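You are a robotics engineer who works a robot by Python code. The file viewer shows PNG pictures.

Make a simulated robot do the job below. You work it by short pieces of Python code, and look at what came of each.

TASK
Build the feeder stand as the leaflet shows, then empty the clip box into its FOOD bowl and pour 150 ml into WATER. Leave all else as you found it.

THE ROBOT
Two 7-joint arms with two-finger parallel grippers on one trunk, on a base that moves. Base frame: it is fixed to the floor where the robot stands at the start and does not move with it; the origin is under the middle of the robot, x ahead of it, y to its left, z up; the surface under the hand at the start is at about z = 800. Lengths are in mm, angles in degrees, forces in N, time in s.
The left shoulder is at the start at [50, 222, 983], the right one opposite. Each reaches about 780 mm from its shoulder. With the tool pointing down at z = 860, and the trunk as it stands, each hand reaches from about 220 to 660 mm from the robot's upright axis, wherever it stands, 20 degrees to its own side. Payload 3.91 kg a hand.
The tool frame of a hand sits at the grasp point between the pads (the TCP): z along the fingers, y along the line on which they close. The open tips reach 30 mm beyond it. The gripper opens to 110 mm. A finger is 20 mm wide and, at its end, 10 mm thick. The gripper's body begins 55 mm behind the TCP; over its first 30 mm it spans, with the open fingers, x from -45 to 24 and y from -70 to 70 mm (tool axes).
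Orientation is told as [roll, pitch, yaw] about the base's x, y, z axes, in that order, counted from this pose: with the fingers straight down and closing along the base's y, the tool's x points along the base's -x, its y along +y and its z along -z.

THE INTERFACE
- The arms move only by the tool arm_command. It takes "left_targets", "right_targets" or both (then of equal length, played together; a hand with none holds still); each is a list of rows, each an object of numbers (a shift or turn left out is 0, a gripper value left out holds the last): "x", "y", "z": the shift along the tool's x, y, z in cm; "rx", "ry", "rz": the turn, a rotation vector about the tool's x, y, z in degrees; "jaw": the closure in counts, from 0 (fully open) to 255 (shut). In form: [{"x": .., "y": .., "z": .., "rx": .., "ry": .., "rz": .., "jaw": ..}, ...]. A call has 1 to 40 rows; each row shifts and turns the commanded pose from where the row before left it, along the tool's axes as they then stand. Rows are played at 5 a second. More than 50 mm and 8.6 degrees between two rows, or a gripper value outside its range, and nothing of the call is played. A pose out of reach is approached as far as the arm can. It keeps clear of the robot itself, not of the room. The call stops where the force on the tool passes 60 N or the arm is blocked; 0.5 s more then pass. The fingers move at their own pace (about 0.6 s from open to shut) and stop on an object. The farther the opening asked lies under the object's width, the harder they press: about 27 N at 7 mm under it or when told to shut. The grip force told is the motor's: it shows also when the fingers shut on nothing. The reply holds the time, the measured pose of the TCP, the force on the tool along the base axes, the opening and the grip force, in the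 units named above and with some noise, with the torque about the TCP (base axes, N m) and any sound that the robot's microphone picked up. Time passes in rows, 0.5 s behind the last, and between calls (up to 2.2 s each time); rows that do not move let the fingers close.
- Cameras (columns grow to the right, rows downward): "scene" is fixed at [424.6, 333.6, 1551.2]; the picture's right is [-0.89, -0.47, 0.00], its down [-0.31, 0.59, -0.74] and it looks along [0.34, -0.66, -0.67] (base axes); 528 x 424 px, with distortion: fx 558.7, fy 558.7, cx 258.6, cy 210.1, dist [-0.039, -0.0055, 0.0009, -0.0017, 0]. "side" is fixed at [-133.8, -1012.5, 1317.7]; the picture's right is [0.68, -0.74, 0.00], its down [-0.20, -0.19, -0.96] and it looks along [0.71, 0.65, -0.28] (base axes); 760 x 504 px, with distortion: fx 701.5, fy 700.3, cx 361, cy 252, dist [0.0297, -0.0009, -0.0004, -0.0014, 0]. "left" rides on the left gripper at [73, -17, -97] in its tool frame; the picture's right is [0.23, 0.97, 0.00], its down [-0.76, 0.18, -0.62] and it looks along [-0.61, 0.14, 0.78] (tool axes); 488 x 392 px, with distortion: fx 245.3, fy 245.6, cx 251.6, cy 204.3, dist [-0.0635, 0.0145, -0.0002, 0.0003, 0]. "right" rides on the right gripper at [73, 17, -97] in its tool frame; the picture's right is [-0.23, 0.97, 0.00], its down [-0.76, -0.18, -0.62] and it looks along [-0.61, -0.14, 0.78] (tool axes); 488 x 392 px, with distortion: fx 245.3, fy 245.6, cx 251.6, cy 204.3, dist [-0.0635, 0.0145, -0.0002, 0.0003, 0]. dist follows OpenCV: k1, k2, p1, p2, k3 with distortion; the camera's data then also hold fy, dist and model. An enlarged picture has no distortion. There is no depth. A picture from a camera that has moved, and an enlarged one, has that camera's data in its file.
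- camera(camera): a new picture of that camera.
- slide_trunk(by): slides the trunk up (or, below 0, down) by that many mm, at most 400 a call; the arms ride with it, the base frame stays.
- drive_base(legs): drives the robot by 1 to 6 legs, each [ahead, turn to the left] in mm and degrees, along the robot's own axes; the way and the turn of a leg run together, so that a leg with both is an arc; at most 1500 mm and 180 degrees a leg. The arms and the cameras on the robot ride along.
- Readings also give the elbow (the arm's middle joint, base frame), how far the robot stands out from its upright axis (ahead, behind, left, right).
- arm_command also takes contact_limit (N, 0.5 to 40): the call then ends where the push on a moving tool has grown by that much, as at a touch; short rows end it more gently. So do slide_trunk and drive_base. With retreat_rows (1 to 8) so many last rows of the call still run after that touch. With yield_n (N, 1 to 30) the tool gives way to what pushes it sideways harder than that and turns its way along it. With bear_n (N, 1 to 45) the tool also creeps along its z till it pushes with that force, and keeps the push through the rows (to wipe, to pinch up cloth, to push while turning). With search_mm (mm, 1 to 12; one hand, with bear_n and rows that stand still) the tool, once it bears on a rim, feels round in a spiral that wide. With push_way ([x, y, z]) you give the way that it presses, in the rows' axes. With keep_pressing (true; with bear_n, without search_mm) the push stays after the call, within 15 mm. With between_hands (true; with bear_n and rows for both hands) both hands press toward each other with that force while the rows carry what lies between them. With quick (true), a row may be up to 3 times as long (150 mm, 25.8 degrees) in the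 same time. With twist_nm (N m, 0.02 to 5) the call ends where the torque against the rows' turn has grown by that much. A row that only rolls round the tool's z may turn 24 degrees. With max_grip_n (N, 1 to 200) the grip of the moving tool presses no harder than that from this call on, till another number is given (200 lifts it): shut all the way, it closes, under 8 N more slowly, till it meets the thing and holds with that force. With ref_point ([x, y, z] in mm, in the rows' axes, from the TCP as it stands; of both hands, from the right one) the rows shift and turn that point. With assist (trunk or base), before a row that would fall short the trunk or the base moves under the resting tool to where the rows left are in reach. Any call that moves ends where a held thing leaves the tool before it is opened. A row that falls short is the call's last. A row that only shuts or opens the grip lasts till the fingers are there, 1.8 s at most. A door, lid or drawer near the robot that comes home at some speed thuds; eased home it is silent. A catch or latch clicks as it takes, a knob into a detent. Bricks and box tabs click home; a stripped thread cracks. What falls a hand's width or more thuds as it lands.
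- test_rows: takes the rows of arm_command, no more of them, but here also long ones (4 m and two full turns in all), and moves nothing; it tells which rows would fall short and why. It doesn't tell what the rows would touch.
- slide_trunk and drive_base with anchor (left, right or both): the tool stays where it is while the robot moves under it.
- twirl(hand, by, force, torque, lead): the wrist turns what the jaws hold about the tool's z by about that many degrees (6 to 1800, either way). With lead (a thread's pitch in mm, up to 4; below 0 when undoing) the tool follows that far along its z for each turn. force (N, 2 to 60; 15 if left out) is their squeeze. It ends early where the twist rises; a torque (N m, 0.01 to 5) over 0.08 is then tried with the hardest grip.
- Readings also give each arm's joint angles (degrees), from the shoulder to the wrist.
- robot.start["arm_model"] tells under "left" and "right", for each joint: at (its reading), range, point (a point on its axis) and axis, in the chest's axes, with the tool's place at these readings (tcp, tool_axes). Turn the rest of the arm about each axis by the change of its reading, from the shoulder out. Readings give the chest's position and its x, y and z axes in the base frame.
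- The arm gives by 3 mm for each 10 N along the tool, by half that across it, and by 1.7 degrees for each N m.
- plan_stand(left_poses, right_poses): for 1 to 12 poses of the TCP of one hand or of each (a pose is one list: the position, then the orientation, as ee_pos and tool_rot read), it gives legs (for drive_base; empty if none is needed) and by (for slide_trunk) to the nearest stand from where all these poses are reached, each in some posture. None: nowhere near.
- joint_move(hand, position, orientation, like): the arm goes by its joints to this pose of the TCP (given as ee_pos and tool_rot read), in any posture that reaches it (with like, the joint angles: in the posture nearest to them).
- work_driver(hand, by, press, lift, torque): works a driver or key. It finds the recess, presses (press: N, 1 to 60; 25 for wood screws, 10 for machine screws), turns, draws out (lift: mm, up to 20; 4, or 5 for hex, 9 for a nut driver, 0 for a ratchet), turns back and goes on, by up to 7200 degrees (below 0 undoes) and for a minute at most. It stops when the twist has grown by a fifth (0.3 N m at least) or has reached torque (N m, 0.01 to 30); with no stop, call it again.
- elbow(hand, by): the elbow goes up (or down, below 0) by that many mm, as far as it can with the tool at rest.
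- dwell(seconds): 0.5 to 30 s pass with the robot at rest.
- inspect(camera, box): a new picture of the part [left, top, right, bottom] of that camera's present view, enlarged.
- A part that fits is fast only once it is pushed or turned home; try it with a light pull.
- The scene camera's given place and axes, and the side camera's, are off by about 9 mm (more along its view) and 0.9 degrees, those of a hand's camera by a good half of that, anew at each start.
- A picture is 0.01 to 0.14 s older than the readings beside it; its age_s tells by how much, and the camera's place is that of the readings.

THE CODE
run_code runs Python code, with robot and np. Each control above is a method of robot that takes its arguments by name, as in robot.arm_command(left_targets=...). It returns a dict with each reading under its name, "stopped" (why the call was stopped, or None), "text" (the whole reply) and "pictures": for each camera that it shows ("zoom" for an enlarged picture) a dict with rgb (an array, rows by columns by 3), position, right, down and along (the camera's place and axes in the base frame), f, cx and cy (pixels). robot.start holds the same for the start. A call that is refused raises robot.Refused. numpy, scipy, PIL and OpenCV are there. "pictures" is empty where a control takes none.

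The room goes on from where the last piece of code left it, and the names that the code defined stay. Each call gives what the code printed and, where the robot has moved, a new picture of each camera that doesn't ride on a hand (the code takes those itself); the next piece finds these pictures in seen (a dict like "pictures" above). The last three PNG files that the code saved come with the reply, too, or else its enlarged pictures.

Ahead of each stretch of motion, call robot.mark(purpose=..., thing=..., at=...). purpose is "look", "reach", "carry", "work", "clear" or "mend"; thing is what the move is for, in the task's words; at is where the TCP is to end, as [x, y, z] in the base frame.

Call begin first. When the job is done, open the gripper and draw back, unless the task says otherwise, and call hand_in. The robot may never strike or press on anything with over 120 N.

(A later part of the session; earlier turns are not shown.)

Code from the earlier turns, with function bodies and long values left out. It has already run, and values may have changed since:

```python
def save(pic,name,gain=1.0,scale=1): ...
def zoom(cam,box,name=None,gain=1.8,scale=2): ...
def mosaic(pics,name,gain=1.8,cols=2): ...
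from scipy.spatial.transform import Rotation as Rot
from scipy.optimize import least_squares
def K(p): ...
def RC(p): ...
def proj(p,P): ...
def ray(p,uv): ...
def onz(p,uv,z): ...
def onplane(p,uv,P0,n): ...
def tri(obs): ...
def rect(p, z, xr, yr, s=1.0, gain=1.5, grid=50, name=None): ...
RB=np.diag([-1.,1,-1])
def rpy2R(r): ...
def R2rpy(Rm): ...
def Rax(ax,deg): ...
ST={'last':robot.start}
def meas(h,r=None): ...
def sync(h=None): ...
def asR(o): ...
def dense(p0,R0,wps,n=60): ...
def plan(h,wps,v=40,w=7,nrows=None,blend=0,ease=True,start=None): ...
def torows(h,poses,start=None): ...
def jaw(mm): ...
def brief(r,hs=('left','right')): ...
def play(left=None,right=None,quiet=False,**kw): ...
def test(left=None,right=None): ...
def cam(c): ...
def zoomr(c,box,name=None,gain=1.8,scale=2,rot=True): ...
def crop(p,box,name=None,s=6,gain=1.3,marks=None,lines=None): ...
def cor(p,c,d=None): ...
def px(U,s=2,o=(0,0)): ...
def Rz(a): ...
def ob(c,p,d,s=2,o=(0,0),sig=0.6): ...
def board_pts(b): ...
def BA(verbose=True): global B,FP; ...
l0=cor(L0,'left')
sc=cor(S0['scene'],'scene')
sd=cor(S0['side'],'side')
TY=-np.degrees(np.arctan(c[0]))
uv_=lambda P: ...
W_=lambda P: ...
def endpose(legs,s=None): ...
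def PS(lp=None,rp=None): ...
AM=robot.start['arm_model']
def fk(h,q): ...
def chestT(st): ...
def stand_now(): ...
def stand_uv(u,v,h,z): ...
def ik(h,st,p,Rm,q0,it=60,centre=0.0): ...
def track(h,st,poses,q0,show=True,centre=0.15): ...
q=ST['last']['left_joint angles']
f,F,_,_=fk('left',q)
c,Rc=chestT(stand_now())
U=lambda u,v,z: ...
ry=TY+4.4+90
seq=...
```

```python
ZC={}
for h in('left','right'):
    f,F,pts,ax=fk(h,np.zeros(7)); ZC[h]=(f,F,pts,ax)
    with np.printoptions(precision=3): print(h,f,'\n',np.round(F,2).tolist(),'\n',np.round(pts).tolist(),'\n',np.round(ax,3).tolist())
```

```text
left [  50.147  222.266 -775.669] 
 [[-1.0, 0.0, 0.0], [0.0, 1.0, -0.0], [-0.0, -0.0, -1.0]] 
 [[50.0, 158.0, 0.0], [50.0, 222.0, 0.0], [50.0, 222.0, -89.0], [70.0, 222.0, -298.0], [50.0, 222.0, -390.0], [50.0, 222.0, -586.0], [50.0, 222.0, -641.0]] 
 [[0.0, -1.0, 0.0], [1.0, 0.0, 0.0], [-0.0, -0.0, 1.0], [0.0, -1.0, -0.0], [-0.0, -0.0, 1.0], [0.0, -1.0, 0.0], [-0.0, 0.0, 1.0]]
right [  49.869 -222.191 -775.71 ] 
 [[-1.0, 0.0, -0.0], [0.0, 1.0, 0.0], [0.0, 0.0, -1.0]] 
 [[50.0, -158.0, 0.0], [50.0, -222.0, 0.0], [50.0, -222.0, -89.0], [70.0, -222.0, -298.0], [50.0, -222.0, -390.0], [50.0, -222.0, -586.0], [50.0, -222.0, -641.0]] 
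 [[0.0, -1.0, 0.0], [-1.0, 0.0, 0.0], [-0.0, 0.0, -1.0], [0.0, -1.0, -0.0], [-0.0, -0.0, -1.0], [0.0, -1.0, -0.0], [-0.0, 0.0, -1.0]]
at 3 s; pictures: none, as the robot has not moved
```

```python
EV=np.array([20.,0,-298]); WV=np.array([-20.,0,-288])
def wrap(a): return (a+180)%360-180
PSI=np.arange(-180,180,5.)
def ikall(h,st,p,o):
    """returns q[branch(4),psi,7], margin[4,psi], elbow world[psi,3]; psi=0: elbow up"""
    c,Rc=chestT(st); Rm=asR(o); sg=1 if h=='left' else -1
    S=np.array([50,222.2*sg,0]); Rt=Rc.T@Rm; w=Rc.T@(np.array(p)-c)-190*Rt[:,2]-S; d=np.linalg.norm(w)
    qs=np.linspace(8,150,285); D=np.linalg.norm(EV+Rot.from_euler('y',-qs[:,None],degrees=True).apply(WV),axis=1)
    if d>D[0] or d<D[-1]: return None
    q4=np.interp(-d,-D,qs); R4=Rax([0,1,0],-q4); w0=EV+R4@WV; a0=w0/np.linalg.norm(w0); b0=EV-a0*(EV@a0); b0/=np.linalg.norm(b0)
    a=w/d; up=np.array([0,0,1.])-a*a[2]; up/=np.linalg.norm(up); out=np.cross(up,a)*sg
    b=np.cos(np.radians(PSI))[:,None]*up+np.sin(np.radians(PSI))[:,None]*out
    M=np.stack([np.tile(a,(len(b),1)),b,np.cross(a,b)],2)@np.array([a0,b0,np.cross(a0,b0)])
    import warnings
    with warnings.catch_warnings():
        warnings.simplefilter('ignore')
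        e=Rot.from_matrix(M).as_euler('YXZ',degrees=True)
        g=Rot.from_matrix(np.transpose(M@R4,(0,2,1))@(Rt@RB)).as_euler('ZYZ',degrees=True)
    Q=[]
    for e_ in (e,np.c_[e[:,0]+180,180-e[:,1],e[:,2]+180]):
        for g_ in (g,np.c_[g[:,0]+180,-g[:,1],g[:,2]+180]):
            Q.append(wrap(np.c_[-e_[:,0],sg*e_[:,1],sg*e_[:,2],np.full(len(e),q4),sg*g_[:,0],-g_[:,1],sg*g_[:,2]]))
    Q=np.array(Q); rg=np.array(AM[h]['range']); mar=np.minimum(Q-rg[:,0],rg[:,1]-Q).min(2)
    return Q,mar,(M@EV+S)@Rc.T+c
def feas(h,st,p,o,br=None,m=3):
    r=ikall(h,st,p,o)
    if r is None: return 'out of reach'
    Q,mar,E=r; Eu=uv_(E); ok=(Eu[:,1]<740)&((Eu[:,2]>930)|((Eu[:,0]<300)&(Eu[:,2]>500)))
    s='q4=%.0f '%Q[0,0,3]
    for b in (br or range(4)):
        k=(mar[b]>m)&ok
        if k.any():
            i=np.argmax(np.where(k,mar[b],-1)); s+='| b%d psi %.0f..%.0f best %.0f m%.0f q7 %.0f '%(b,PSI[k].min(),PSI[k].max(),PSI[i],mar[b,i],Q[b,i,6])
    return s
Q,mar,E=ikall('left',stand_now(),*meas('left')); d=np.abs(Q-q).max(2); print(np.unravel_index(d.argmin(),d.shape),d.min(),PSI[d.min(0).argmin()])
for s in [(200,200,-25,1050),(230,230,-15,1050),(230,230,-30,1080)]:
    print(s)
    for p,o in seq: print('  ',np.round(uv_(p)),o[2]//1,feas('left',stand_uv(*s),p,o,br=[1,3]))
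```

```text
(np.int64(1), np.int64(54)) 0.6497018091262561 90.0
(200, 200, -25, 1050)
   [ 600.  560. 1100.] 75.0 q4=103 | b1 psi -65..-20 best -35 m17 q7 -148 | b3 psi 65..90 best 75 m12 q7 -69 
   [730. 590. 935.] 75.0 q4=88 | b1 psi -110..110 best -35 m31 q7 -141 | b3 psi 15..110 best 65 m32 q7 -73 
   [ 730.  590. 1080.] 75.0 q4=73 | b1 psi -90..5 best -40 m28 q7 -137 | b3 psi 35..90 best 60 m18 q7 -82 
   [ 535.  312. 1000.] 153 q4=137 | b1 psi 75..100 best 80 m7 q7 80 | b3 psi 45..95 best 45 m7 q7 57 
   [535. 312. 935.] 153 q4=144 
   [ 535.  312. 1050.] 153 q4=131 | b1 psi 80..95 best 85 m13 q7 81 | b3 psi 45..95 best 55 m13 q7 61 
   [ 800.  595. 1050.] 75.0 q4=53 | b1 psi -95..95 best -30 m28 q7 -124 | b3 psi 15..95 best 55 m21 q7 -89 
   [800. 595. 935.] 75.0 q4=66 | b1 psi -115..115 best -50 m36 q7 -136 | b3 psi 5..95 best 60 m32 q7 -82 
   [ 800.  595. 1080.] 75.0 q4=47 | b1 psi -90..90 best -25 m23 q7 -120 | b3 psi 15..90 best 50 m17 q7 -92 
   [ 600.  200. 1130.] 20 q4=98 | b1 psi 40..85 best 60 m18 q7 -64 | b3 psi 65..85 best 75 m7 q7 -56 
   [ 490.  -26. 1000.] -27 q4=86 | b1 psi 5..100 best 70 m23 q7 -77 
   [490. -26. 935.] -27 q4=91 | b1 psi 10..110 best 80 m24 q7 -73 
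   [ 490.  -26. 1050.] -27 q4=80 | b1 psi 0..95 best 65 m22 q7 -82 
   [ 870.  600. 1050.] 75.0 out of reach
   [870. 600. 915.] 75.0 q4=29 | b1 psi -160..160 best -55 m27 q7 -120 | b3 psi -5..45 best 20 m6 q7 -103 
   [ 870.  600. 1000.] 75.0 out of reach
   [ 615.  130. 1080.] 63 q4=93 | b1 psi 30..90 best 55 m26 q7 -18 
   [ 615.  130. 1000.] 63 q4=103 | b1 psi 30..100 best 65 m31 q7 -9 
(230, 230, -15, 1050)
   [ 600.  560. 1100.] 75.0 q4=107 | b1 psi -80..-25 best -30 m7 q7 -136 | b3 psi 55..90 best 70 m16 q7 -60 
   [730. 590. 935.] 75.0 q4=93 | b1 psi -110..110 best -40 m22 q7 -139 | b3 psi 30..90 best 70 m33 q7 -63 
   [ 730.  590. 1080.] 75.0 q4=79 | b1 psi -90..90 best -30 m23 q7 -126 | b3 psi 40..90 best 65 m19 q7 -71 
   [ 535.  312. 1000.] 153 q4=133 | b1 psi 45..100 best 55 m11 q7 75 | b3 psi 45..85 best 60 m11 q7 79 
   [535. 312. 935.] 153 q4=139 | b1 psi 40..105 best 45 m5 q7 76 | b3 psi 50..75 best 50 m5 q7 79 
   [ 535.  312. 1050.] 153 q4=126 | b1 psi 50..95 best 65 m18 q7 78 | b3 psi 45..85 best 80 m16 q7 88 
   [ 800.  595. 1050.] 75.0 q4=60 | b1 psi -95..95 best -40 m27 q7 -124 | b3 psi 35..95 best 65 m19 q7 -77 
   [800. 595. 935.] 75.0 q4=72 | b1 psi -115..115 best -50 m26 q7 -133 | b3 psi 25..85 best 60 m25 q7 -73 
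   [ 800.  595. 1080.] 75.0 q4=55 | b1 psi -90..90 best -35 m24 q7 -121 | b3 psi 35..90 best 65 m15 q7 -80 
   [ 600.  200. 1130.] 20 q4=90 | b1 psi 15..80 best 50 m22 q7 -66 
   [ 490.  -26. 1000.] -27 q4=70 | b1 psi 50..85 best 65 m4 q7 -84 
   [490. -26. 935.] -27 q4=75 | b1 psi 60..95 best 75 m4 q7 -80 
   [ 490.  -26. 1050.] -27 q4=64 | b1 psi 50..70 best 60 m3 q7 -89 
   [ 870.  600. 1050.] 75.0 out of reach
   [870. 600. 915.] 75.0 q4=41 | b1 psi -140..140 best -60 m30 q7 -121 | b3 psi 25..45 best 30 m6 q7 -93 
   [ 870.  600. 1000.] 75.0 q4=29 | b1 psi -120..120 best -45 m22 q7 -113 | b3 psi 35..65 best 50 m7 q7 -92 
   [ 615.  130. 1080.] 63 q4=83 | b1 psi 10..90 best 45 m29 q7 -22 
   [ 615.  130. 1000.] 63 q4=92 | b1 psi 15..100 best 55 m35 q7 -13 
(230, 230, -30, 1080)
   [ 600.  560. 1100.] 75.0 q4=117 | b1 psi -55..-20 best -40 m13 q7 -157 | b3 psi 75..95 best 85 m10 q7 -60 
   [730. 590. 935.] 75.0 q4=102 | b1 psi -110..110 best -30 m27 q7 -145 | b3 psi 20..110 best 75 m32 q7 -64 
   [ 730.  590. 1080.] 75.0 q4=91 | b1 psi -95..-5 best -40 m27 q7 -143 | b3 psi 45..95 best 70 m20 q7 -72 
   [ 535.  312. 1000.] 153 q4=147 
   [535. 312. 935.] 153 out of reach
   [ 535.  312. 1050.] 153 q4=141 | b1 psi 75..100 best 75 m3 q7 89 | b3 psi 40..95 best 45 m3 q7 67 
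   [ 800.  595. 1050.] 75.0 q4=76 | b1 psi -100..15 best -45 m34 q7 -138 | b3 psi 25..100 best 65 m25 q7 -77 
   [800. 595. 935.] 75.0 q4=84 | b1 psi -115..115 best -40 m32 q7 -140 | b3 psi 5..115 best 65 m36 q7 -72 
   [ 800.  595. 1080.] 75.0 q4=72 | b1 psi -95..10 best -40 m32 q7 -134 | b3 psi 25..95 best 60 m22 q7 -80 
   [ 600.  200. 1130.] 20 q4=108 | b1 psi 45..90 best 65 m20 q7 -50 | b3 psi 55..90 best 80 m10 q7 -42 
   [ 490.  -26. 1000.] -27 q4=88 | b1 psi 10..105 best 75 m22 q7 -69 
   [490. -26. 935.] -27 q4=91 | b1 psi 15..110 best 85 m22 q7 -66 
   [ 490.  -26. 1050.] -27 q4=83 | b1 psi 5..100 best 70 m21 q7 -72 
   [ 870.  600. 1050.] 75.0 q4=49 | b1 psi -105..105 best -30 m29 q7 -120 | b3 psi 0..105 best 55 m23 q7 -88 
   [870. 600. 915.] 75.0 q4=60 | b1 psi -130..130 best -60 m37 q7 -135 | b3 psi -15..85 best 55 m35 q7 -83 
   [ 870.  600. 1000.] 75.0 q4=55 | b1 psi -110..110 best -45 m33 q7 -128 | b3 psi -5..100 best 55 m28 q7 -85 
   [ 615.  130. 1080.] 63 q4=102 | b1 psi 30..95 best 55 m28 q7 -8 
   [ 615.  130. 1000.] 63 q4=110 | b1 psi 30..105 best 65 m34 q7 1
at 3 s; pictures: none, as the robot has not moved
```

```python
print('wall floor line (skirting)',uv_(onz(l0,px([(750,285),(848,190),(868,192),(975,88)]),0)))
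print('skirting top z=80?',uv_(onz(l0,px([(770,305),(870,200),(975,125)]),80)))
# leaflet corners from scene and side
for nm,a,b in (('leaf TR',(233,43),(461,135)),('leaf BR',(296,222),(378,298)),('shelf FR',(307,226),(371,309))):
    X,er=tri([(sc,a),(sd,b)]); print(nm,uv_(X),er)
print('back edge of table',uv_(onz(sc,[(300,168),(345,143)],800)),uv_(onz(sd,[(510,368),(580,412)],800)))
def sweep(legs,pts,s=None):
    s=np.array(s if s is not None else ST['last']['robot x, y, heading'],float)
    for d,a in legs:
        for t in (0.25,0.5,0.75,1):
            e=endpose([[d*t,a*t]],s); print('  axis',np.round(uv_([e[0],e[1],0])[:2]),'h %.0f'%(e[2]-TY),[np.round(uv_(np.array([e[0],e[1],0])+Rz(e[2])@np.array([p[0],p[1],0]))[:2]).tolist() for p in pts])
        s=e
legs=[[40,42],[205,0],[135,-87]]
sweep(legs,[(400,220),(200,420),(326,-423),(44,-480)])
```

```text
wall floor line (skirting) [[ 430.4  829.8    0. ]
 [ 157.5  838.6    0. ]
 [ 134.8  880.1    0. ]
 [-104.   883.     0. ]]
skirting top z=80? [[430.9 853.3  80. ]
 [155.8 838.5  80. ]
 [-41.7 884.9  80. ]]
leaf TR [ 891.1  -50.1 1192.7] [1.5, 1.5]
leaf BR [742.4 -47.1 933.9] [0.1, 0.1]
shelf FR [726.1 -58.9 924. ] [3.8, 3.8]
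back edge of table [[ 956.9 -288.5  800. ]
 [ 952.4 -436.5  800. ]] [[ 955.8 -135.6  800. ]
 [ 950.7 -305.5  800. ]]
  axis [10.  6.] h 30 [[248.0, 395.0], [-25.0, 470.0], [504.0, -199.0], [287.0, -389.0]]
  axis [19. 11.] h 40 [[181.0, 438.0], [-101.0, 461.0], [541.0, -100.0], [363.0, -326.0]]
  axis [26. 19.] h 51 [[108.0, 468.0], [-174.0, 439.0], [559.0, 4.0], [425.0, -251.0]]
  axis [31. 27.] h 61 [[30.0, 483.0], [-241.0, 404.0], [559.0, 110.0], [473.0, -165.0]]
  axis [56. 72.] h 61 [[55.0, 528.0], [-217.0, 449.0], [583.0, 155.0], [498.0, -120.0]]
  axis [ 80. 117.] h 61 [[79.0, 573.0], [-192.0, 494.0], [608.0, 200.0], [523.0, -75.0]]
  axis [105. 162.] h 61 [[104.0, 618.0], [-167.0, 539.0], [633.0, 245.0], [547.0, -30.0]]
  axis [130. 207.] h 61 [[129.0, 663.0], [-143.0, 584.0], [657.0, 290.0], [572.0, 15.0]]
  axis [151. 233.] h 40 [[319.0, 657.0], [38.0, 684.0], [672.0, 114.0], [491.0, -110.0]]
  axis [180. 249.] h 18 [[494.0, 580.0], [242.0, 710.0], [620.0, -54.0], [369.0, -195.0]]
  axis [214. 253.] h -4 [[628.0, 445.0], [442.0, 658.0], [510.0, -192.0], [225.0, -229.0]]
  axis [246. 244.] h -26 [[702.0, 269.0], [608.0, 536.0], [357.0, -278.0], [78.0, -208.0]]
at 3 s; pictures: none, as the robot has not moved
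```

```python
def densify(seq,v=50,w=12):
    out=[(np.array(seq[0][0],float),asR(seq[0][1]))]
    for p,o in seq[1:]:
        out+=[(a,b) for a,b,_ in plan('left',[(p,o)],v=v,w=w,ease=False,start=out[-1])]
    return out
def dp(h,st,poses,b=1,show=False,elbow_ok=None):
    best=None; hist=[]
    for p,Rm in poses:
        r=ikall(h,st,p,Rm)
        if r is None: return -99
        Q,mar,E=r; Eu=uv_(E); rg=np.array(AM[h]['range']); M=np.minimum(Q[b]-rg[:,0],rg[:,1]-Q[b]); M[:,3]=np.minimum((rg[3,1]-Q[b,:,3])*1.5,(Q[b,:,3]-15))
        m=M.min(1); ok=(Eu[:,1]<760)&((Eu[:,2]>980)|(Eu[:,0]<300)); m=np.where(ok,m,-50)
        if best is None: best=m; bp=np.arange(len(m))
        else:
            D=np.abs(Q[b][:,None,:]-Qp[None,:,:]).max(2)<40; C=np.where(D,best[None,:]-1e-3*np.abs(PSI[:,None]-PSI[None,:])+1e-3*mp[None,:],-99); bp=C.argmax(1); best=np.minimum(np.take_along_axis(np.where(D,best[None,:],-99),bp[:,None],1)[:,0],m)
        Qp=Q[b]; mp=m; hist.append((bp,Q[b],M,p))
    if show:
        i=best.argmax(); L_=[]
        for bp,Qb,M,p in hist[::-1]: L_.append((np.round(uv_(p)).tolist(),PSI[i],np.round(Qb[i]).tolist(),round(M[i].min()),M[i].argmin()+1)); i=bp[i]
        for l in L_[::-1][::show]: print(l)
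    return round(float(best.max()),1)
O=lambda y:(0,0,y)
sA=densify([(U(730,590,935),O(ry)),(U(730,590,1020),O(ry)),(U(600,420,1020),O(ry-20)),(U(490,-26,980),O(-27)),(U(490,-26,935),O(-27)),(U(490,-26,1010),O(-27)),(U(600,400,1010),O(50)),(U(800,595,1010),O(ry)),(U(800,595,935),O(ry)),(U(800,595,1020),O(ry)),(U(600,480,1020),O(100)),(U(535,312,980),O(153)),(U(535,312,935),O(153)),(U(535,312,1010),O(153)),(U(860,600,1000),O(ry)),(U(860,600,915),O(ry)),(U(860,600,1000),O(ry)),(U(620,500,1080),O(63)),(U(615,130,1080),O(63)),(U(615,130,1010),O(63))],v=80,w=20)
res=[]
for u in (210,235,255):
  for v in (220,260,300):
    for hh in (-15,-25,-35):
      for z in (1000,1060):
        res.append((dp('left',stand_uv(u,v,hh,z),sA),u,v,hh,z))
res.sort(reverse=True); print(res[:15])
dp('left',stand_uv(*res[0][1:]),sA,show=2)
```

```text
[(-0.6, 235, 220, -15, 1060), (-2.1, 210, 260, -15, 1060), (-2.7, 235, 260, -15, 1060), (-2.7, 235, 220, -15, 1000), (-3.4, 255, 260, -15, 1060), (-4.0, 210, 300, -25, 1000), (-4.1, 255, 220, -15, 1060), (-4.5, 235, 260, -15, 1000), (-4.8, 255, 260, -15, 1000), (-5.7, 255, 220, -15, 1000), (-7.0, 210, 300, -25, 1060), (-7.6, 235, 300, -25, 1060), (-8.0, 210, 260, -25, 1060), (-8.3, 255, 300, -25, 1060), (-12.5, 235, 260, -25, 1060)]
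([730.0, 590.0, 935.0], np.float64(95.0), [113.0, 84.0, -103.0, 94.0, -87.0, 100.0, -60.0], 15, np.int64(6))
([730.0, 590.0, 1020.0], np.float64(95.0), [145.0, 77.0, -127.0, 88.0, -79.0, 107.0, -62.0], 8, np.int64(6))
([643.0, 477.0, 1020.0], np.float64(90.0), [160.0, 75.0, -137.0, 117.0, -67.0, 103.0, -47.0], 10, np.int64(3))
([582.0, 346.0, 1013.0], np.float64(70.0), [150.0, 55.0, -124.0, 129.0, -55.0, 86.0, -42.0], 20, np.int64(1))
([545.0, 197.0, 1000.0], np.float64(70.0), [123.0, 28.0, -96.0, 119.0, -60.0, 85.0, -43.0], 30, np.int64(6))
([508.0, 48.0, 987.0], np.float64(70.0), [115.0, -2.0, -91.0, 95.0, -65.0, 86.0, -63.0], 21, np.int64(2))
([490.0, -26.0, 935.0], np.float64(80.0), [103.0, -17.0, -89.0, 79.0, -77.0, 90.0, -76.0], 6, np.int64(2))
([508.0, 45.0, 1010.0], np.float64(95.0), [100.0, -5.0, -72.0, 92.0, -79.0, 106.0, -60.0], 9, np.int64(6))
([545.0, 187.0, 1010.0], np.float64(95.0), [100.0, 23.0, -71.0, 117.0, -71.0, 106.0, -37.0], 9, np.int64(6))
([582.0, 329.0, 1010.0], np.float64(95.0), [106.0, 56.0, -76.0, 128.0, -65.0, 105.0, -32.0], 10, np.int64(6))
([650.0, 449.0, 1010.0], np.float64(95.0), [127.0, 75.0, -103.0, 117.0, -71.0, 106.0, -46.0], 9, np.int64(6))
([750.0, 546.0, 1010.0], np.float64(95.0), [125.0, 73.0, -107.0, 88.0, -80.0, 106.0, -62.0], 9, np.int64(6))
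([800.0, 595.0, 935.0], np.float64(95.0), [100.0, 71.0, -91.0, 73.0, -89.0, 99.0, -69.0], 16, np.int64(6))
([800.0, 595.0, 1020.0], np.float64(95.0), [120.0, 66.0, -104.0, 66.0, -84.0, 107.0, -71.0], 8, np.int64(6))
([667.0, 518.0, 1020.0], np.float64(95.0), [158.0, 79.0, -136.0, 109.0, -72.0, 107.0, -26.0], 8, np.int64(6))
([578.0, 424.0, 1007.0], np.float64(95.0), [133.0, 77.0, -103.0, 132.0, -63.0, 105.0, 29.0], 10, np.int64(6))
([535.0, 312.0, 980.0], np.float64(95.0), [100.0, 52.0, -72.0, 138.0, -66.0, 103.0, 97.0], 9, np.int64(4))
([535.0, 312.0, 1010.0], np.float64(95.0), [104.0, 51.0, -70.0, 135.0, -61.0, 105.0, 96.0], 10, np.int64(6))
([643.0, 408.0, 1007.0], np.float64(95.0), [115.0, 69.0, -90.0, 119.0, -71.0, 106.0, 34.0], 9, np.int64(6))
([752.0, 504.0, 1003.0], np.float64(95.0), [117.0, 69.0, -99.0, 91.0, -80.0, 106.0, -23.0], 9, np.int64(6))
([860.0, 600.0, 1000.0], np.float64(95.0), [108.0, 53.0, -95.0, 40.0, -90.0, 104.0, -84.0], 11, np.int64(6))
([860.0, 600.0, 915.0], np.float64(95.0), [94.0, 58.0, -87.0, 48.0, -93.0, 96.0, -80.0], 19, np.int64(6))
([860.0, 600.0, 1000.0], np.float64(95.0), [108.0, 53.0, -95.0, 40.0, -90.0, 104.0, -84.0], 11, np.int64(6))
([740.0, 550.0, 1040.0], np.float64(95.0), [134.0, 72.0, -114.0, 87.0, -77.0, 109.0, -62.0], 6, np.int64(6))
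([620.0, 500.0, 1080.0], np.float64(100.0), [165.0, 77.0, -129.0, 113.0, -62.0, 116.0, -46.0], -1, np.int64(6))
([618.0, 352.0, 1080.0], np.float64(50.0), [170.0, 39.0, -147.0, 114.0, -38.0, 83.0, -43.0], 0, np.int64(3))
([616.0, 204.0, 1080.0], np.float64(15.0), [165.0, 6.0, -147.0, 100.0, -14.0, 71.0, -47.0], 0, np.int64(3))
([615.0, 130.0, 1010.0], np.float64(5.0), [157.0, -9.0, -147.0, 95.0, -5.0, 61.0, -47.0], 0, np.int64(3))
at 3 s; pictures: none, as the robot has not moved
```

```python
sA=densify([(U(730,590,935),O(ry)),(U(730,590,1020),O(ry)),(U(600,380,1020),O(ry-20)),(U(490,-26,980),O(-27)),(U(490,-26,935),O(-27)),(U(490,-26,1010),O(-27)),(U(620,380,1010),O(50)),(U(800,595,1010),O(ry)),(U(800,595,935),O(ry)),(U(800,595,1020),O(ry)),(U(640,480,1020),O(100)),(U(535,312,980),O(153)),(U(535,312,935),O(153)),(U(535,312,1010),O(153)),(U(860,600,1000),O(ry)),(U(860,600,915),O(ry)),(U(860,600,1000),O(ry)),(U(690,520,1080),O(63)),(U(615,130,1080),O(63)),(U(615,130,1010),O(63))],v=80,w=20)
res=[]
for u in (200,225,250):
  for v in (190,230,270):
    for hh in (-8,-15,-22):
      for z in (1080,1140,1200):
        res.append((dp('left',stand_uv(u,v,hh,z),sA),u,v,hh,z))
res.sort(reverse=True); print(res[:20])
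dp('left',stand_uv(*res[0][1:]),sA,show=2)
```

```text
[(6.3, 200, 270, -22, 1140), (6.2, 200, 270, -22, 1200), (5.5, 200, 270, -22, 1080), (4.7, 225, 230, -15, 1200), (4.7, 225, 230, -15, 1140), (4.6, 225, 230, -15, 1080), (4.1, 225, 270, -22, 1140), (3.9, 225, 270, -22, 1200), (3.8, 200, 230, -22, 1140), (3.6, 200, 230, -22, 1200), (2.9, 250, 190, -8, 1080), (1.6, 250, 190, -8, 1140), (1.5, 250, 190, -8, 1200), (1.4, 225, 190, -15, 1080), (0.3, 250, 230, -15, 1080), (0.1, 225, 190, -15, 1140), (-0.0, 225, 190, -15, 1200), (-0.7, 200, 230, -22, 1080), (-1.0, 250, 230, -15, 1140), (-1.2, 250, 230, -15, 1200)]
([730.0, 590.0, 935.0], np.float64(85.0), [128.0, 86.0, -133.0, 96.0, -88.0, 85.0, -55.0], 14, np.int64(3))
([730.0, 590.0, 1020.0], np.float64(95.0), [129.0, 85.0, -119.0, 94.0, -86.0, 100.0, -55.0], 15, np.int64(6))
([665.0, 485.0, 1020.0], np.float64(90.0), [137.0, 81.0, -127.0, 116.0, -80.0, 96.0, -40.0], 19, np.int64(6))
([600.0, 380.0, 1020.0], np.float64(85.0), [119.0, 68.0, -107.0, 129.0, -75.0, 91.0, -24.0], 23, np.int64(4))
([563.0, 245.0, 1007.0], np.float64(85.0), [102.0, 39.0, -92.0, 122.0, -79.0, 90.0, -29.0], 25, np.int64(6))
([527.0, 109.0, 993.0], np.float64(85.0), [98.0, 11.0, -90.0, 101.0, -82.0, 90.0, -48.0], 25, np.int64(6))
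([490.0, -26.0, 980.0], np.float64(85.0), [96.0, -17.0, -91.0, 67.0, -84.0, 90.0, -82.0], 6, np.int64(2))
([490.0, -26.0, 1010.0], np.float64(80.0), [102.0, -17.0, -91.0, 66.0, -78.0, 90.0, -83.0], 6, np.int64(2))
([533.0, 109.0, 1010.0], np.float64(95.0), [92.0, 11.0, -81.0, 100.0, -87.0, 99.0, -51.0], 16, np.int64(6))
([577.0, 245.0, 1010.0], np.float64(95.0), [92.0, 39.0, -80.0, 119.0, -83.0, 99.0, -34.0], 16, np.int64(6))
([620.0, 380.0, 1010.0], np.float64(95.0), [93.0, 68.0, -81.0, 125.0, -82.0, 99.0, -31.0], 16, np.int64(6))
([710.0, 488.0, 1010.0], np.float64(95.0), [98.0, 78.0, -88.0, 106.0, -86.0, 99.0, -48.0], 16, np.int64(6))
([800.0, 595.0, 1010.0], np.float64(95.0), [100.0, 74.0, -91.0, 73.0, -90.0, 99.0, -64.0], 16, np.int64(6))
([800.0, 595.0, 977.0], np.float64(95.0), [89.0, 75.0, -83.0, 74.0, -92.0, 96.0, -64.0], 19, np.int64(6))
([747.0, 557.0, 1020.0], np.float64(95.0), [108.0, 80.0, -97.0, 92.0, -87.0, 100.0, -43.0], 15, np.int64(6))
([640.0, 480.0, 1020.0], np.float64(95.0), [115.0, 85.0, -102.0, 122.0, -81.0, 100.0, -1.0], 15, np.int64(6))
([570.0, 368.0, 993.0], np.float64(95.0), [89.0, 67.0, -78.0, 135.0, -83.0, 98.0, 66.0], 13, np.int64(4))
([535.0, 312.0, 935.0], np.float64(95.0), [80.0, 53.0, -83.0, 137.0, -95.0, 94.0, 98.0], 10, np.int64(4))
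([589.0, 360.0, 1008.0], np.float64(95.0), [92.0, 64.0, -79.0, 130.0, -81.0, 99.0, 68.0], 16, np.int64(6))
([698.0, 456.0, 1005.0], np.float64(95.0), [94.0, 75.0, -84.0, 109.0, -86.0, 99.0, 10.0], 16, np.int64(6))
([806.0, 552.0, 1002.0], np.float64(95.0), [95.0, 70.0, -87.0, 75.0, -90.0, 98.0, -45.0], 17, np.int64(6))
([860.0, 600.0, 957.0], np.float64(95.0), [87.0, 61.0, -83.0, 49.0, -94.0, 93.0, -76.0], 22, np.int64(6))
([860.0, 600.0, 957.0], np.float64(95.0), [87.0, 61.0, -83.0, 49.0, -94.0, 93.0, -76.0], 22, np.int64(6))
([803.0, 573.0, 1027.0], np.float64(95.0), [103.0, 71.0, -94.0, 73.0, -88.0, 100.0, -66.0], 15, np.int64(6))
([690.0, 520.0, 1080.0], np.float64(95.0), [143.0, 80.0, -124.0, 105.0, -77.0, 105.0, -51.0], 10, np.int64(6))
([660.0, 364.0, 1080.0], np.float64(75.0), [136.0, 56.0, -122.0, 110.0, -65.0, 90.0, -28.0], 25, np.int64(3))
([630.0, 208.0, 1080.0], np.float64(35.0), [145.0, 16.0, -139.0, 99.0, -36.0, 66.0, -29.0], 8, np.int64(3))
([615.0, 130.0, 1010.0], np.float64(30.0), [135.0, 2.0, -138.0, 91.0, -36.0, 58.0, -24.0], 9, np.int64(3))
at 3 s; pictures: none, as the robot has not moved
```

```python
tgt=stand_uv(200,260,-24,1130); print(tgt, dp('left',tgt,sA))
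def solve_legs(x0,fn,tgt):
    s=least_squares(lambda x:np.r_[(endpose(fn(x))-np.array(tgt[:3]))*[1,1,5],1e-3*(x-x0)],np.array(x0,float)); return [[round(float(a),1) for a in l] for l in fn(s.x)]
legs=solve_legs([42,205,-87],lambda x:[[20,x[0]],[x[1],0],[100,x[2]]],tgt); print(legs)
sweep(legs,[(400,230),(326,-423)])
pl=plan('left',[((400,230,1010),(0,0,110))],w=8)
t=test(left=pl); print(len(pl))
```

```text
[np.float64(274.4028549613555), np.float64(179.73055719342017), np.float64(-43.207093222633475), 1130] 4.9
[[20.0, 45.7], [235.9, 0.0], [100.0, -89.0]]
  axis [6. 4.] h 31 [[232.0, 406.0], [502.0, -193.0]]
  axis [10.  7.] h 42 [[152.0, 446.0], [535.0, -88.0]]
  axis [13. 10.] h 54 [[66.0, 469.0], [547.0, 22.0]]
  axis [16. 15.] h 65 [[-24.0, 474.0], [537.0, 131.0]]
  axis [41. 68.] h 65 [[1.0, 528.0], [562.0, 185.0]]
  axis [ 66. 122.] h 65 [[26.0, 581.0], [587.0, 238.0]]
  axis [ 91. 175.] h 65 [[51.0, 635.0], [612.0, 292.0]]
  axis [115. 228.] h 65 [[76.0, 688.0], [637.0, 345.0]]
  axis [130. 248.] h 43 [[268.0, 689.0], [657.0, 159.0]]
  axis [151. 262.] h 21 [[445.0, 617.0], [605.0, -20.0]]
  axis [176. 266.] h -2 [[583.0, 483.0], [489.0, -167.0]]
  axis [200. 260.] h -24 [[659.0, 308.0], [326.0, -259.0]]
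every row is in reach
17
at 3 s; pictures: scene, side
```

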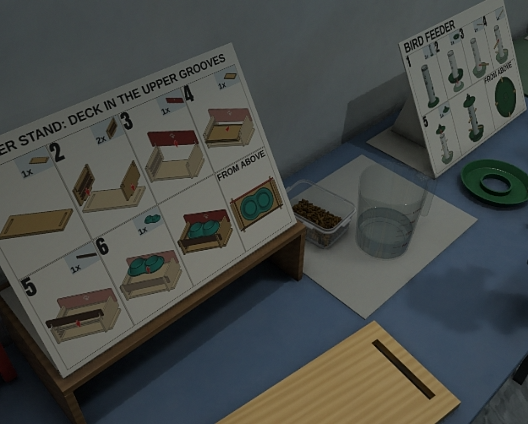

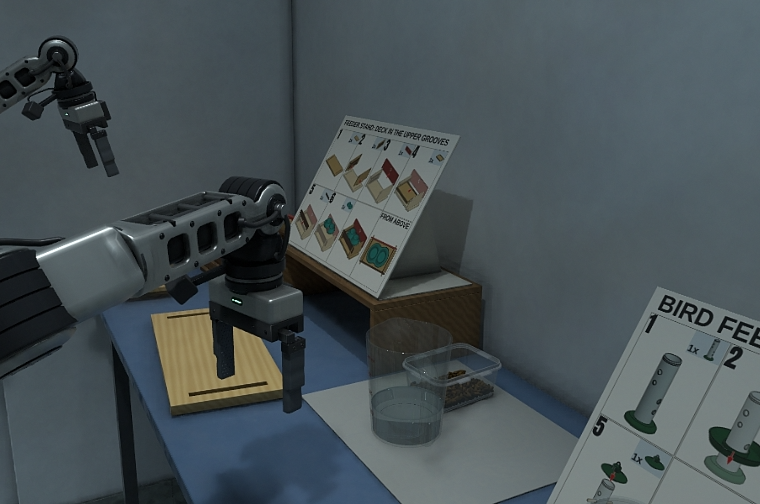

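```python
Z1a=zoomr('left',[195,145,275,250],'a.png',2.2)
Z1b=zoomr('left',[270,160,350,260],'b.png',2.2)
Z1c=zoomr('left',[205,175,275,245],'c.png',2.2)
Zd=[zoomr('left',b) for b in ([295,25,375,90],[255,100,335,165],[400,100,480,165],[345,140,425,205])]
```

```text
at 3 s; pictures: a.png, b.png, c.png
```

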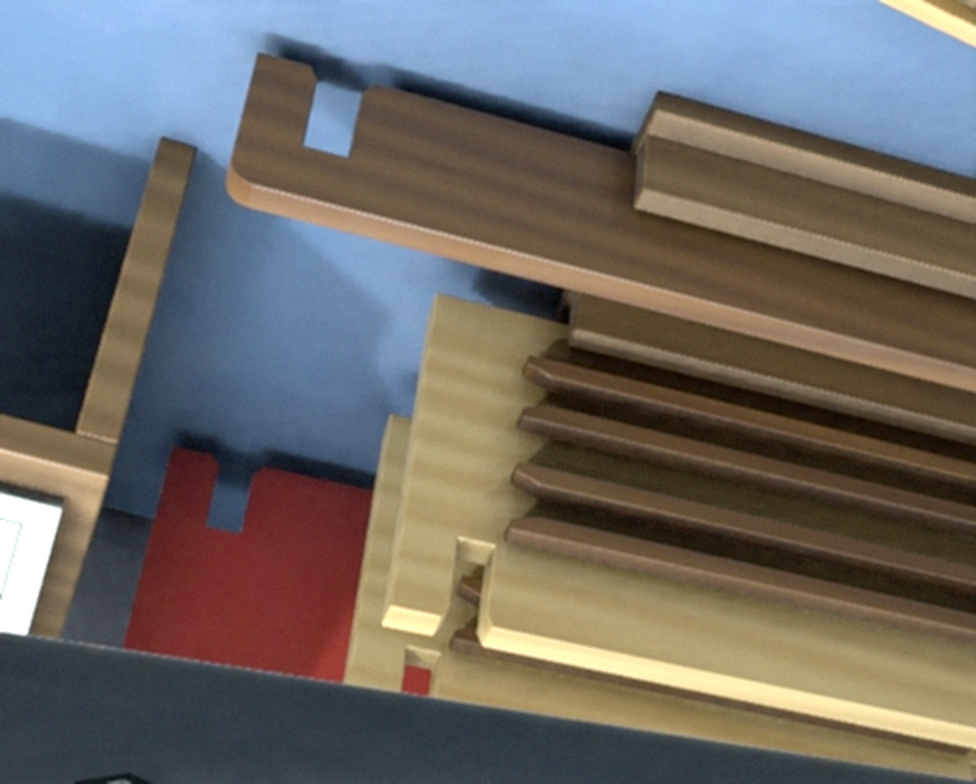

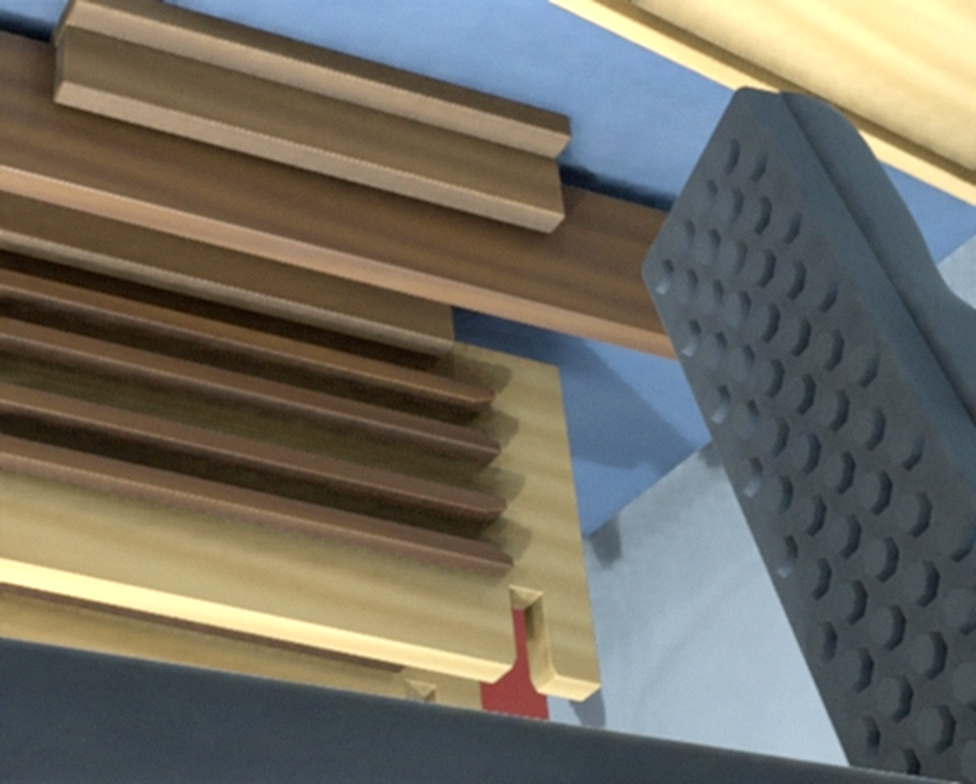

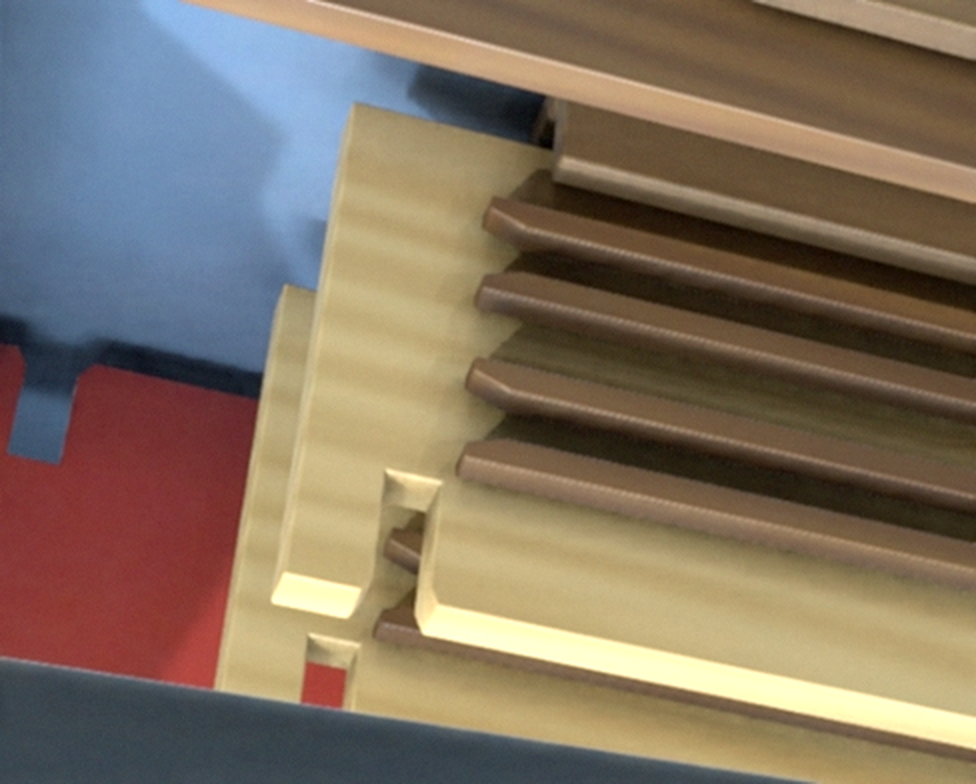

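```python
robot.mark(purpose='reach',thing='side panel in the rack',at=[400,230,1010])
r=play(left=pl)
L2=cam('left')
def trunk(by,**kw):
    r=robot.slide_trunk(by=by,**kw); ST['last']=r; sync(); brief(r); return r
def drive(legs,**kw):
    r=robot.drive_base(legs=legs,**kw); ST['last']=r; sync(); brief(r); b=r['robot x, y, heading']; print('  stand uv',uv_([b[0],b[1],0])[:2],round(b[2]-TY,1),'stands out',r['stands out']); return r
robot.mark(purpose='reach',thing='side panel in the rack',at=[400,230,1158])
r=trunk(1130-ST['last']['chest position'][2]); print(r['stands out'])
L3=cam('left'); R3=cam('right'); save(L3,'a.png',1.4,2); save(R3,'b.png',1.4,2)
```

```text
t 6.5 stopped: None base [1.8, 1.0, 0.1] chest z 983.3
  left [399.4, 230.3, 1009.5] [0.2, 0.2, 109.9] F [0.2, 0.2, -0.2] T [0.01, 0.03, 0.0] w 110.0 0.0 
     q [141.3, 46.6, -116.7, 99.1, -55.0, 97.9, -23.4] elb [193.0, 425.1, 1144.3]
   left joints allow a turn about the tool's z of : [150.0, -210.0]
t 8.8 stopped: None base [1.8, 1.0, 0.1] chest z 1126.8
  left [398.9, 230.4, 1155.2] [0.1, 0.2, 109.7] F [0.6, -0.3, 0.4] T [0.01, -0.01, 0.03] w 110.0 0.0 
     q [141.6, 46.3, -116.7, 98.6, -54.7, 98.2, -23.7] elb [190.4, 422.8, 1294.7]
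  right [327.1, -422.5, 1120.5] [-0.1, 0.0, 0.0] F [-0.4, -0.2, -0.1] T [-0.02, 0.01, -0.02] w 110.2 0.1 
     q [9.5, 120.0, 3.2, 105.3, 122.2, -94.3, 14.8] elb [42.7, -478.2, 1280.0]
[469.0, 293.0, 497.0, 548.0]
at 9 s; pictures: scene, side, a.png, b.png
```

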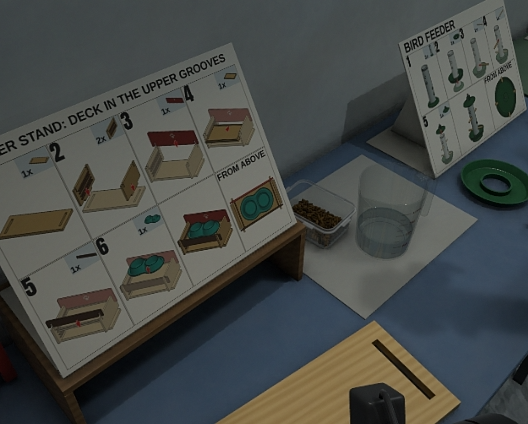

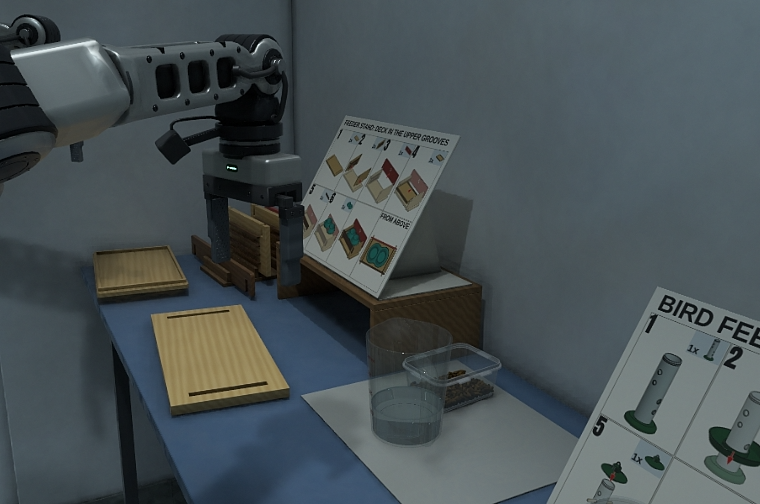

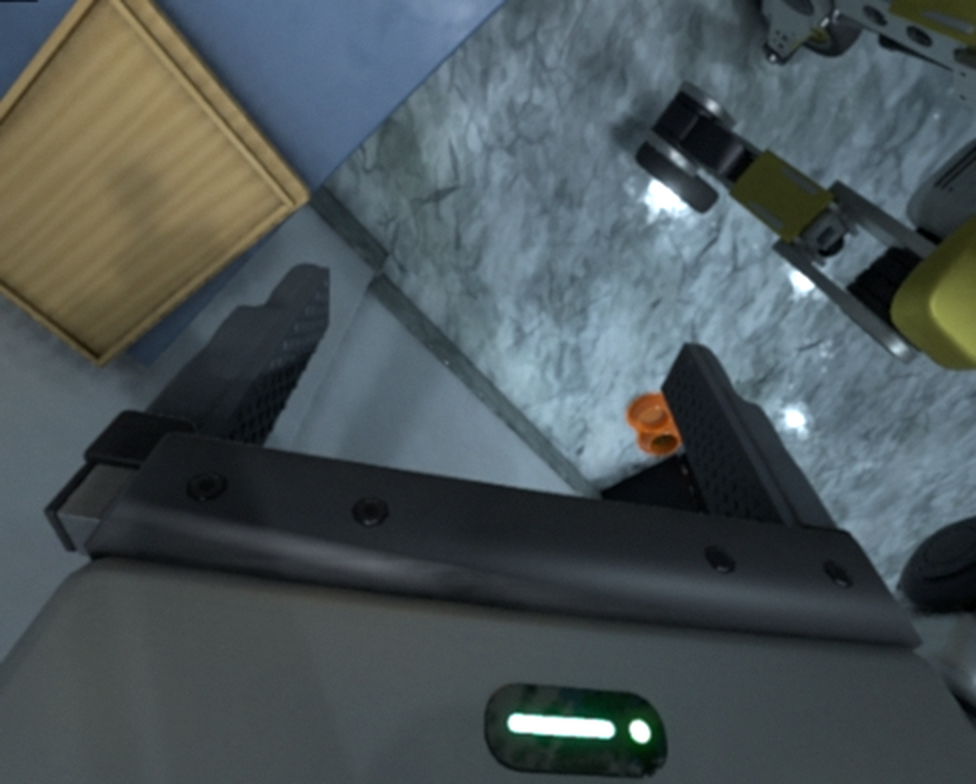

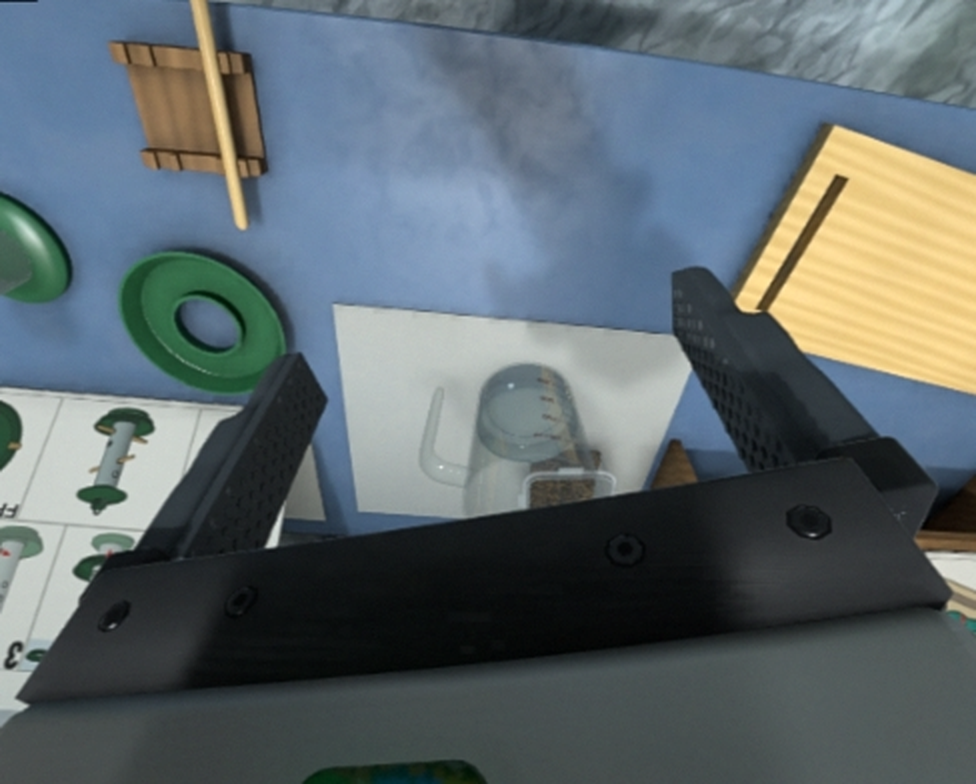

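```python
Zo=zoomr('left',[280,180,370,260],'a.png',1.6)
Zsd=zoomr('side',[85,195,300,330],'b.png',2.2,1.5)
Zbase=zoomr('left',[290,0,488,200],'c.png',1.6)
print(uv_(onz(cor(L3,'left'),px([(650,415),(660,440),(605,493),(685,455),(375,275),(590,485),(325,188),(385,250)]),0)))
print('wheel',onz(cor(L3,'left'),px([(638,152),(712,208)]),60))
```

```text
[[-752.2  557.8    0. ]
 [-875.6  582.8    0. ]
 [-993.2  874.8    0. ]
 [-998.2  544.6    0. ]
 [ 152.2  914.2    0. ]
 [-918.9  896.3    0. ]
 [ 386.3  843.6    0. ]
 [ 183.7  842.     0. ]]
wheel [[  68.4  193.9   60. ]
 [-163.7  188.    60. ]]
at 9 s; pictures: a.png, b.png, c.png
```

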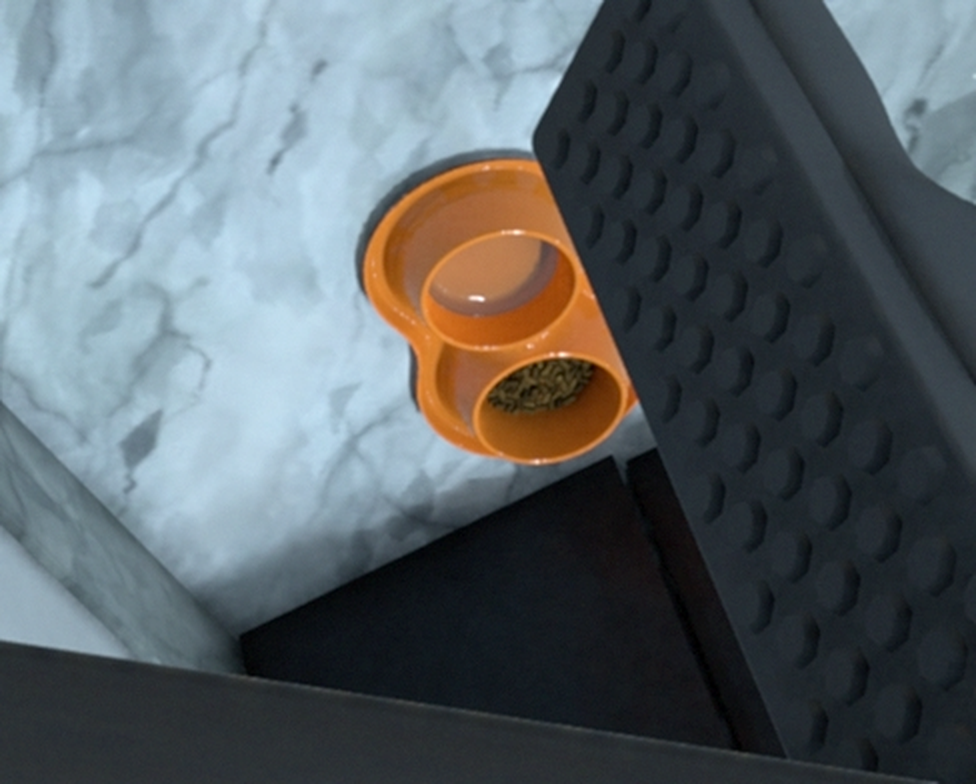

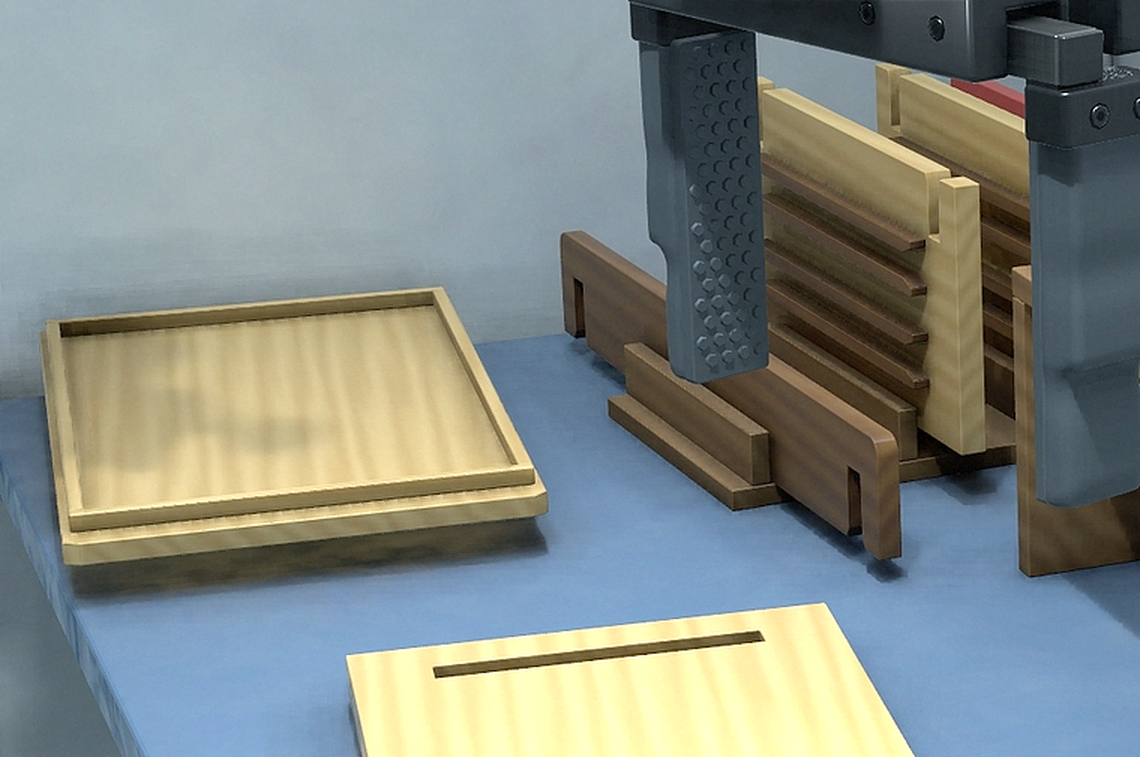

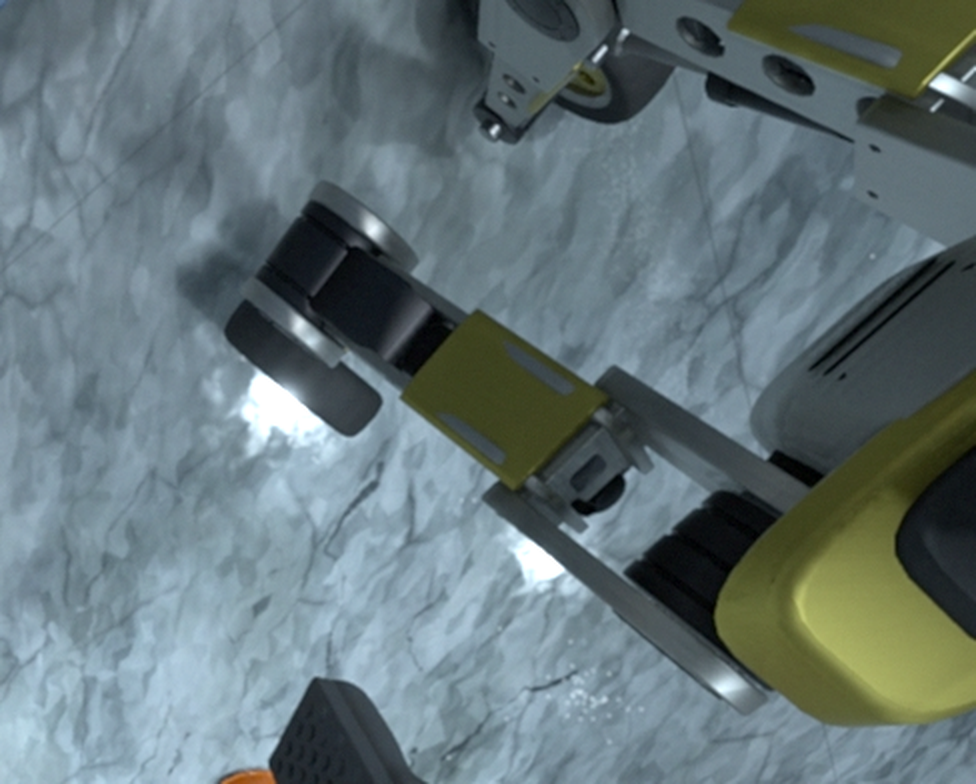

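```python
Zs1=zoomr('side',[185,200,285,305],'a.png',2.4,1.5)
Zs2=zoomr('side',[85,240,195,312],'b.png',2.2,1.5)
Zr3=zoomr('right',[330,50,470,190],'c.png',1.1)
```

```text
at 9 s; pictures: a.png, b.png, c.png
```

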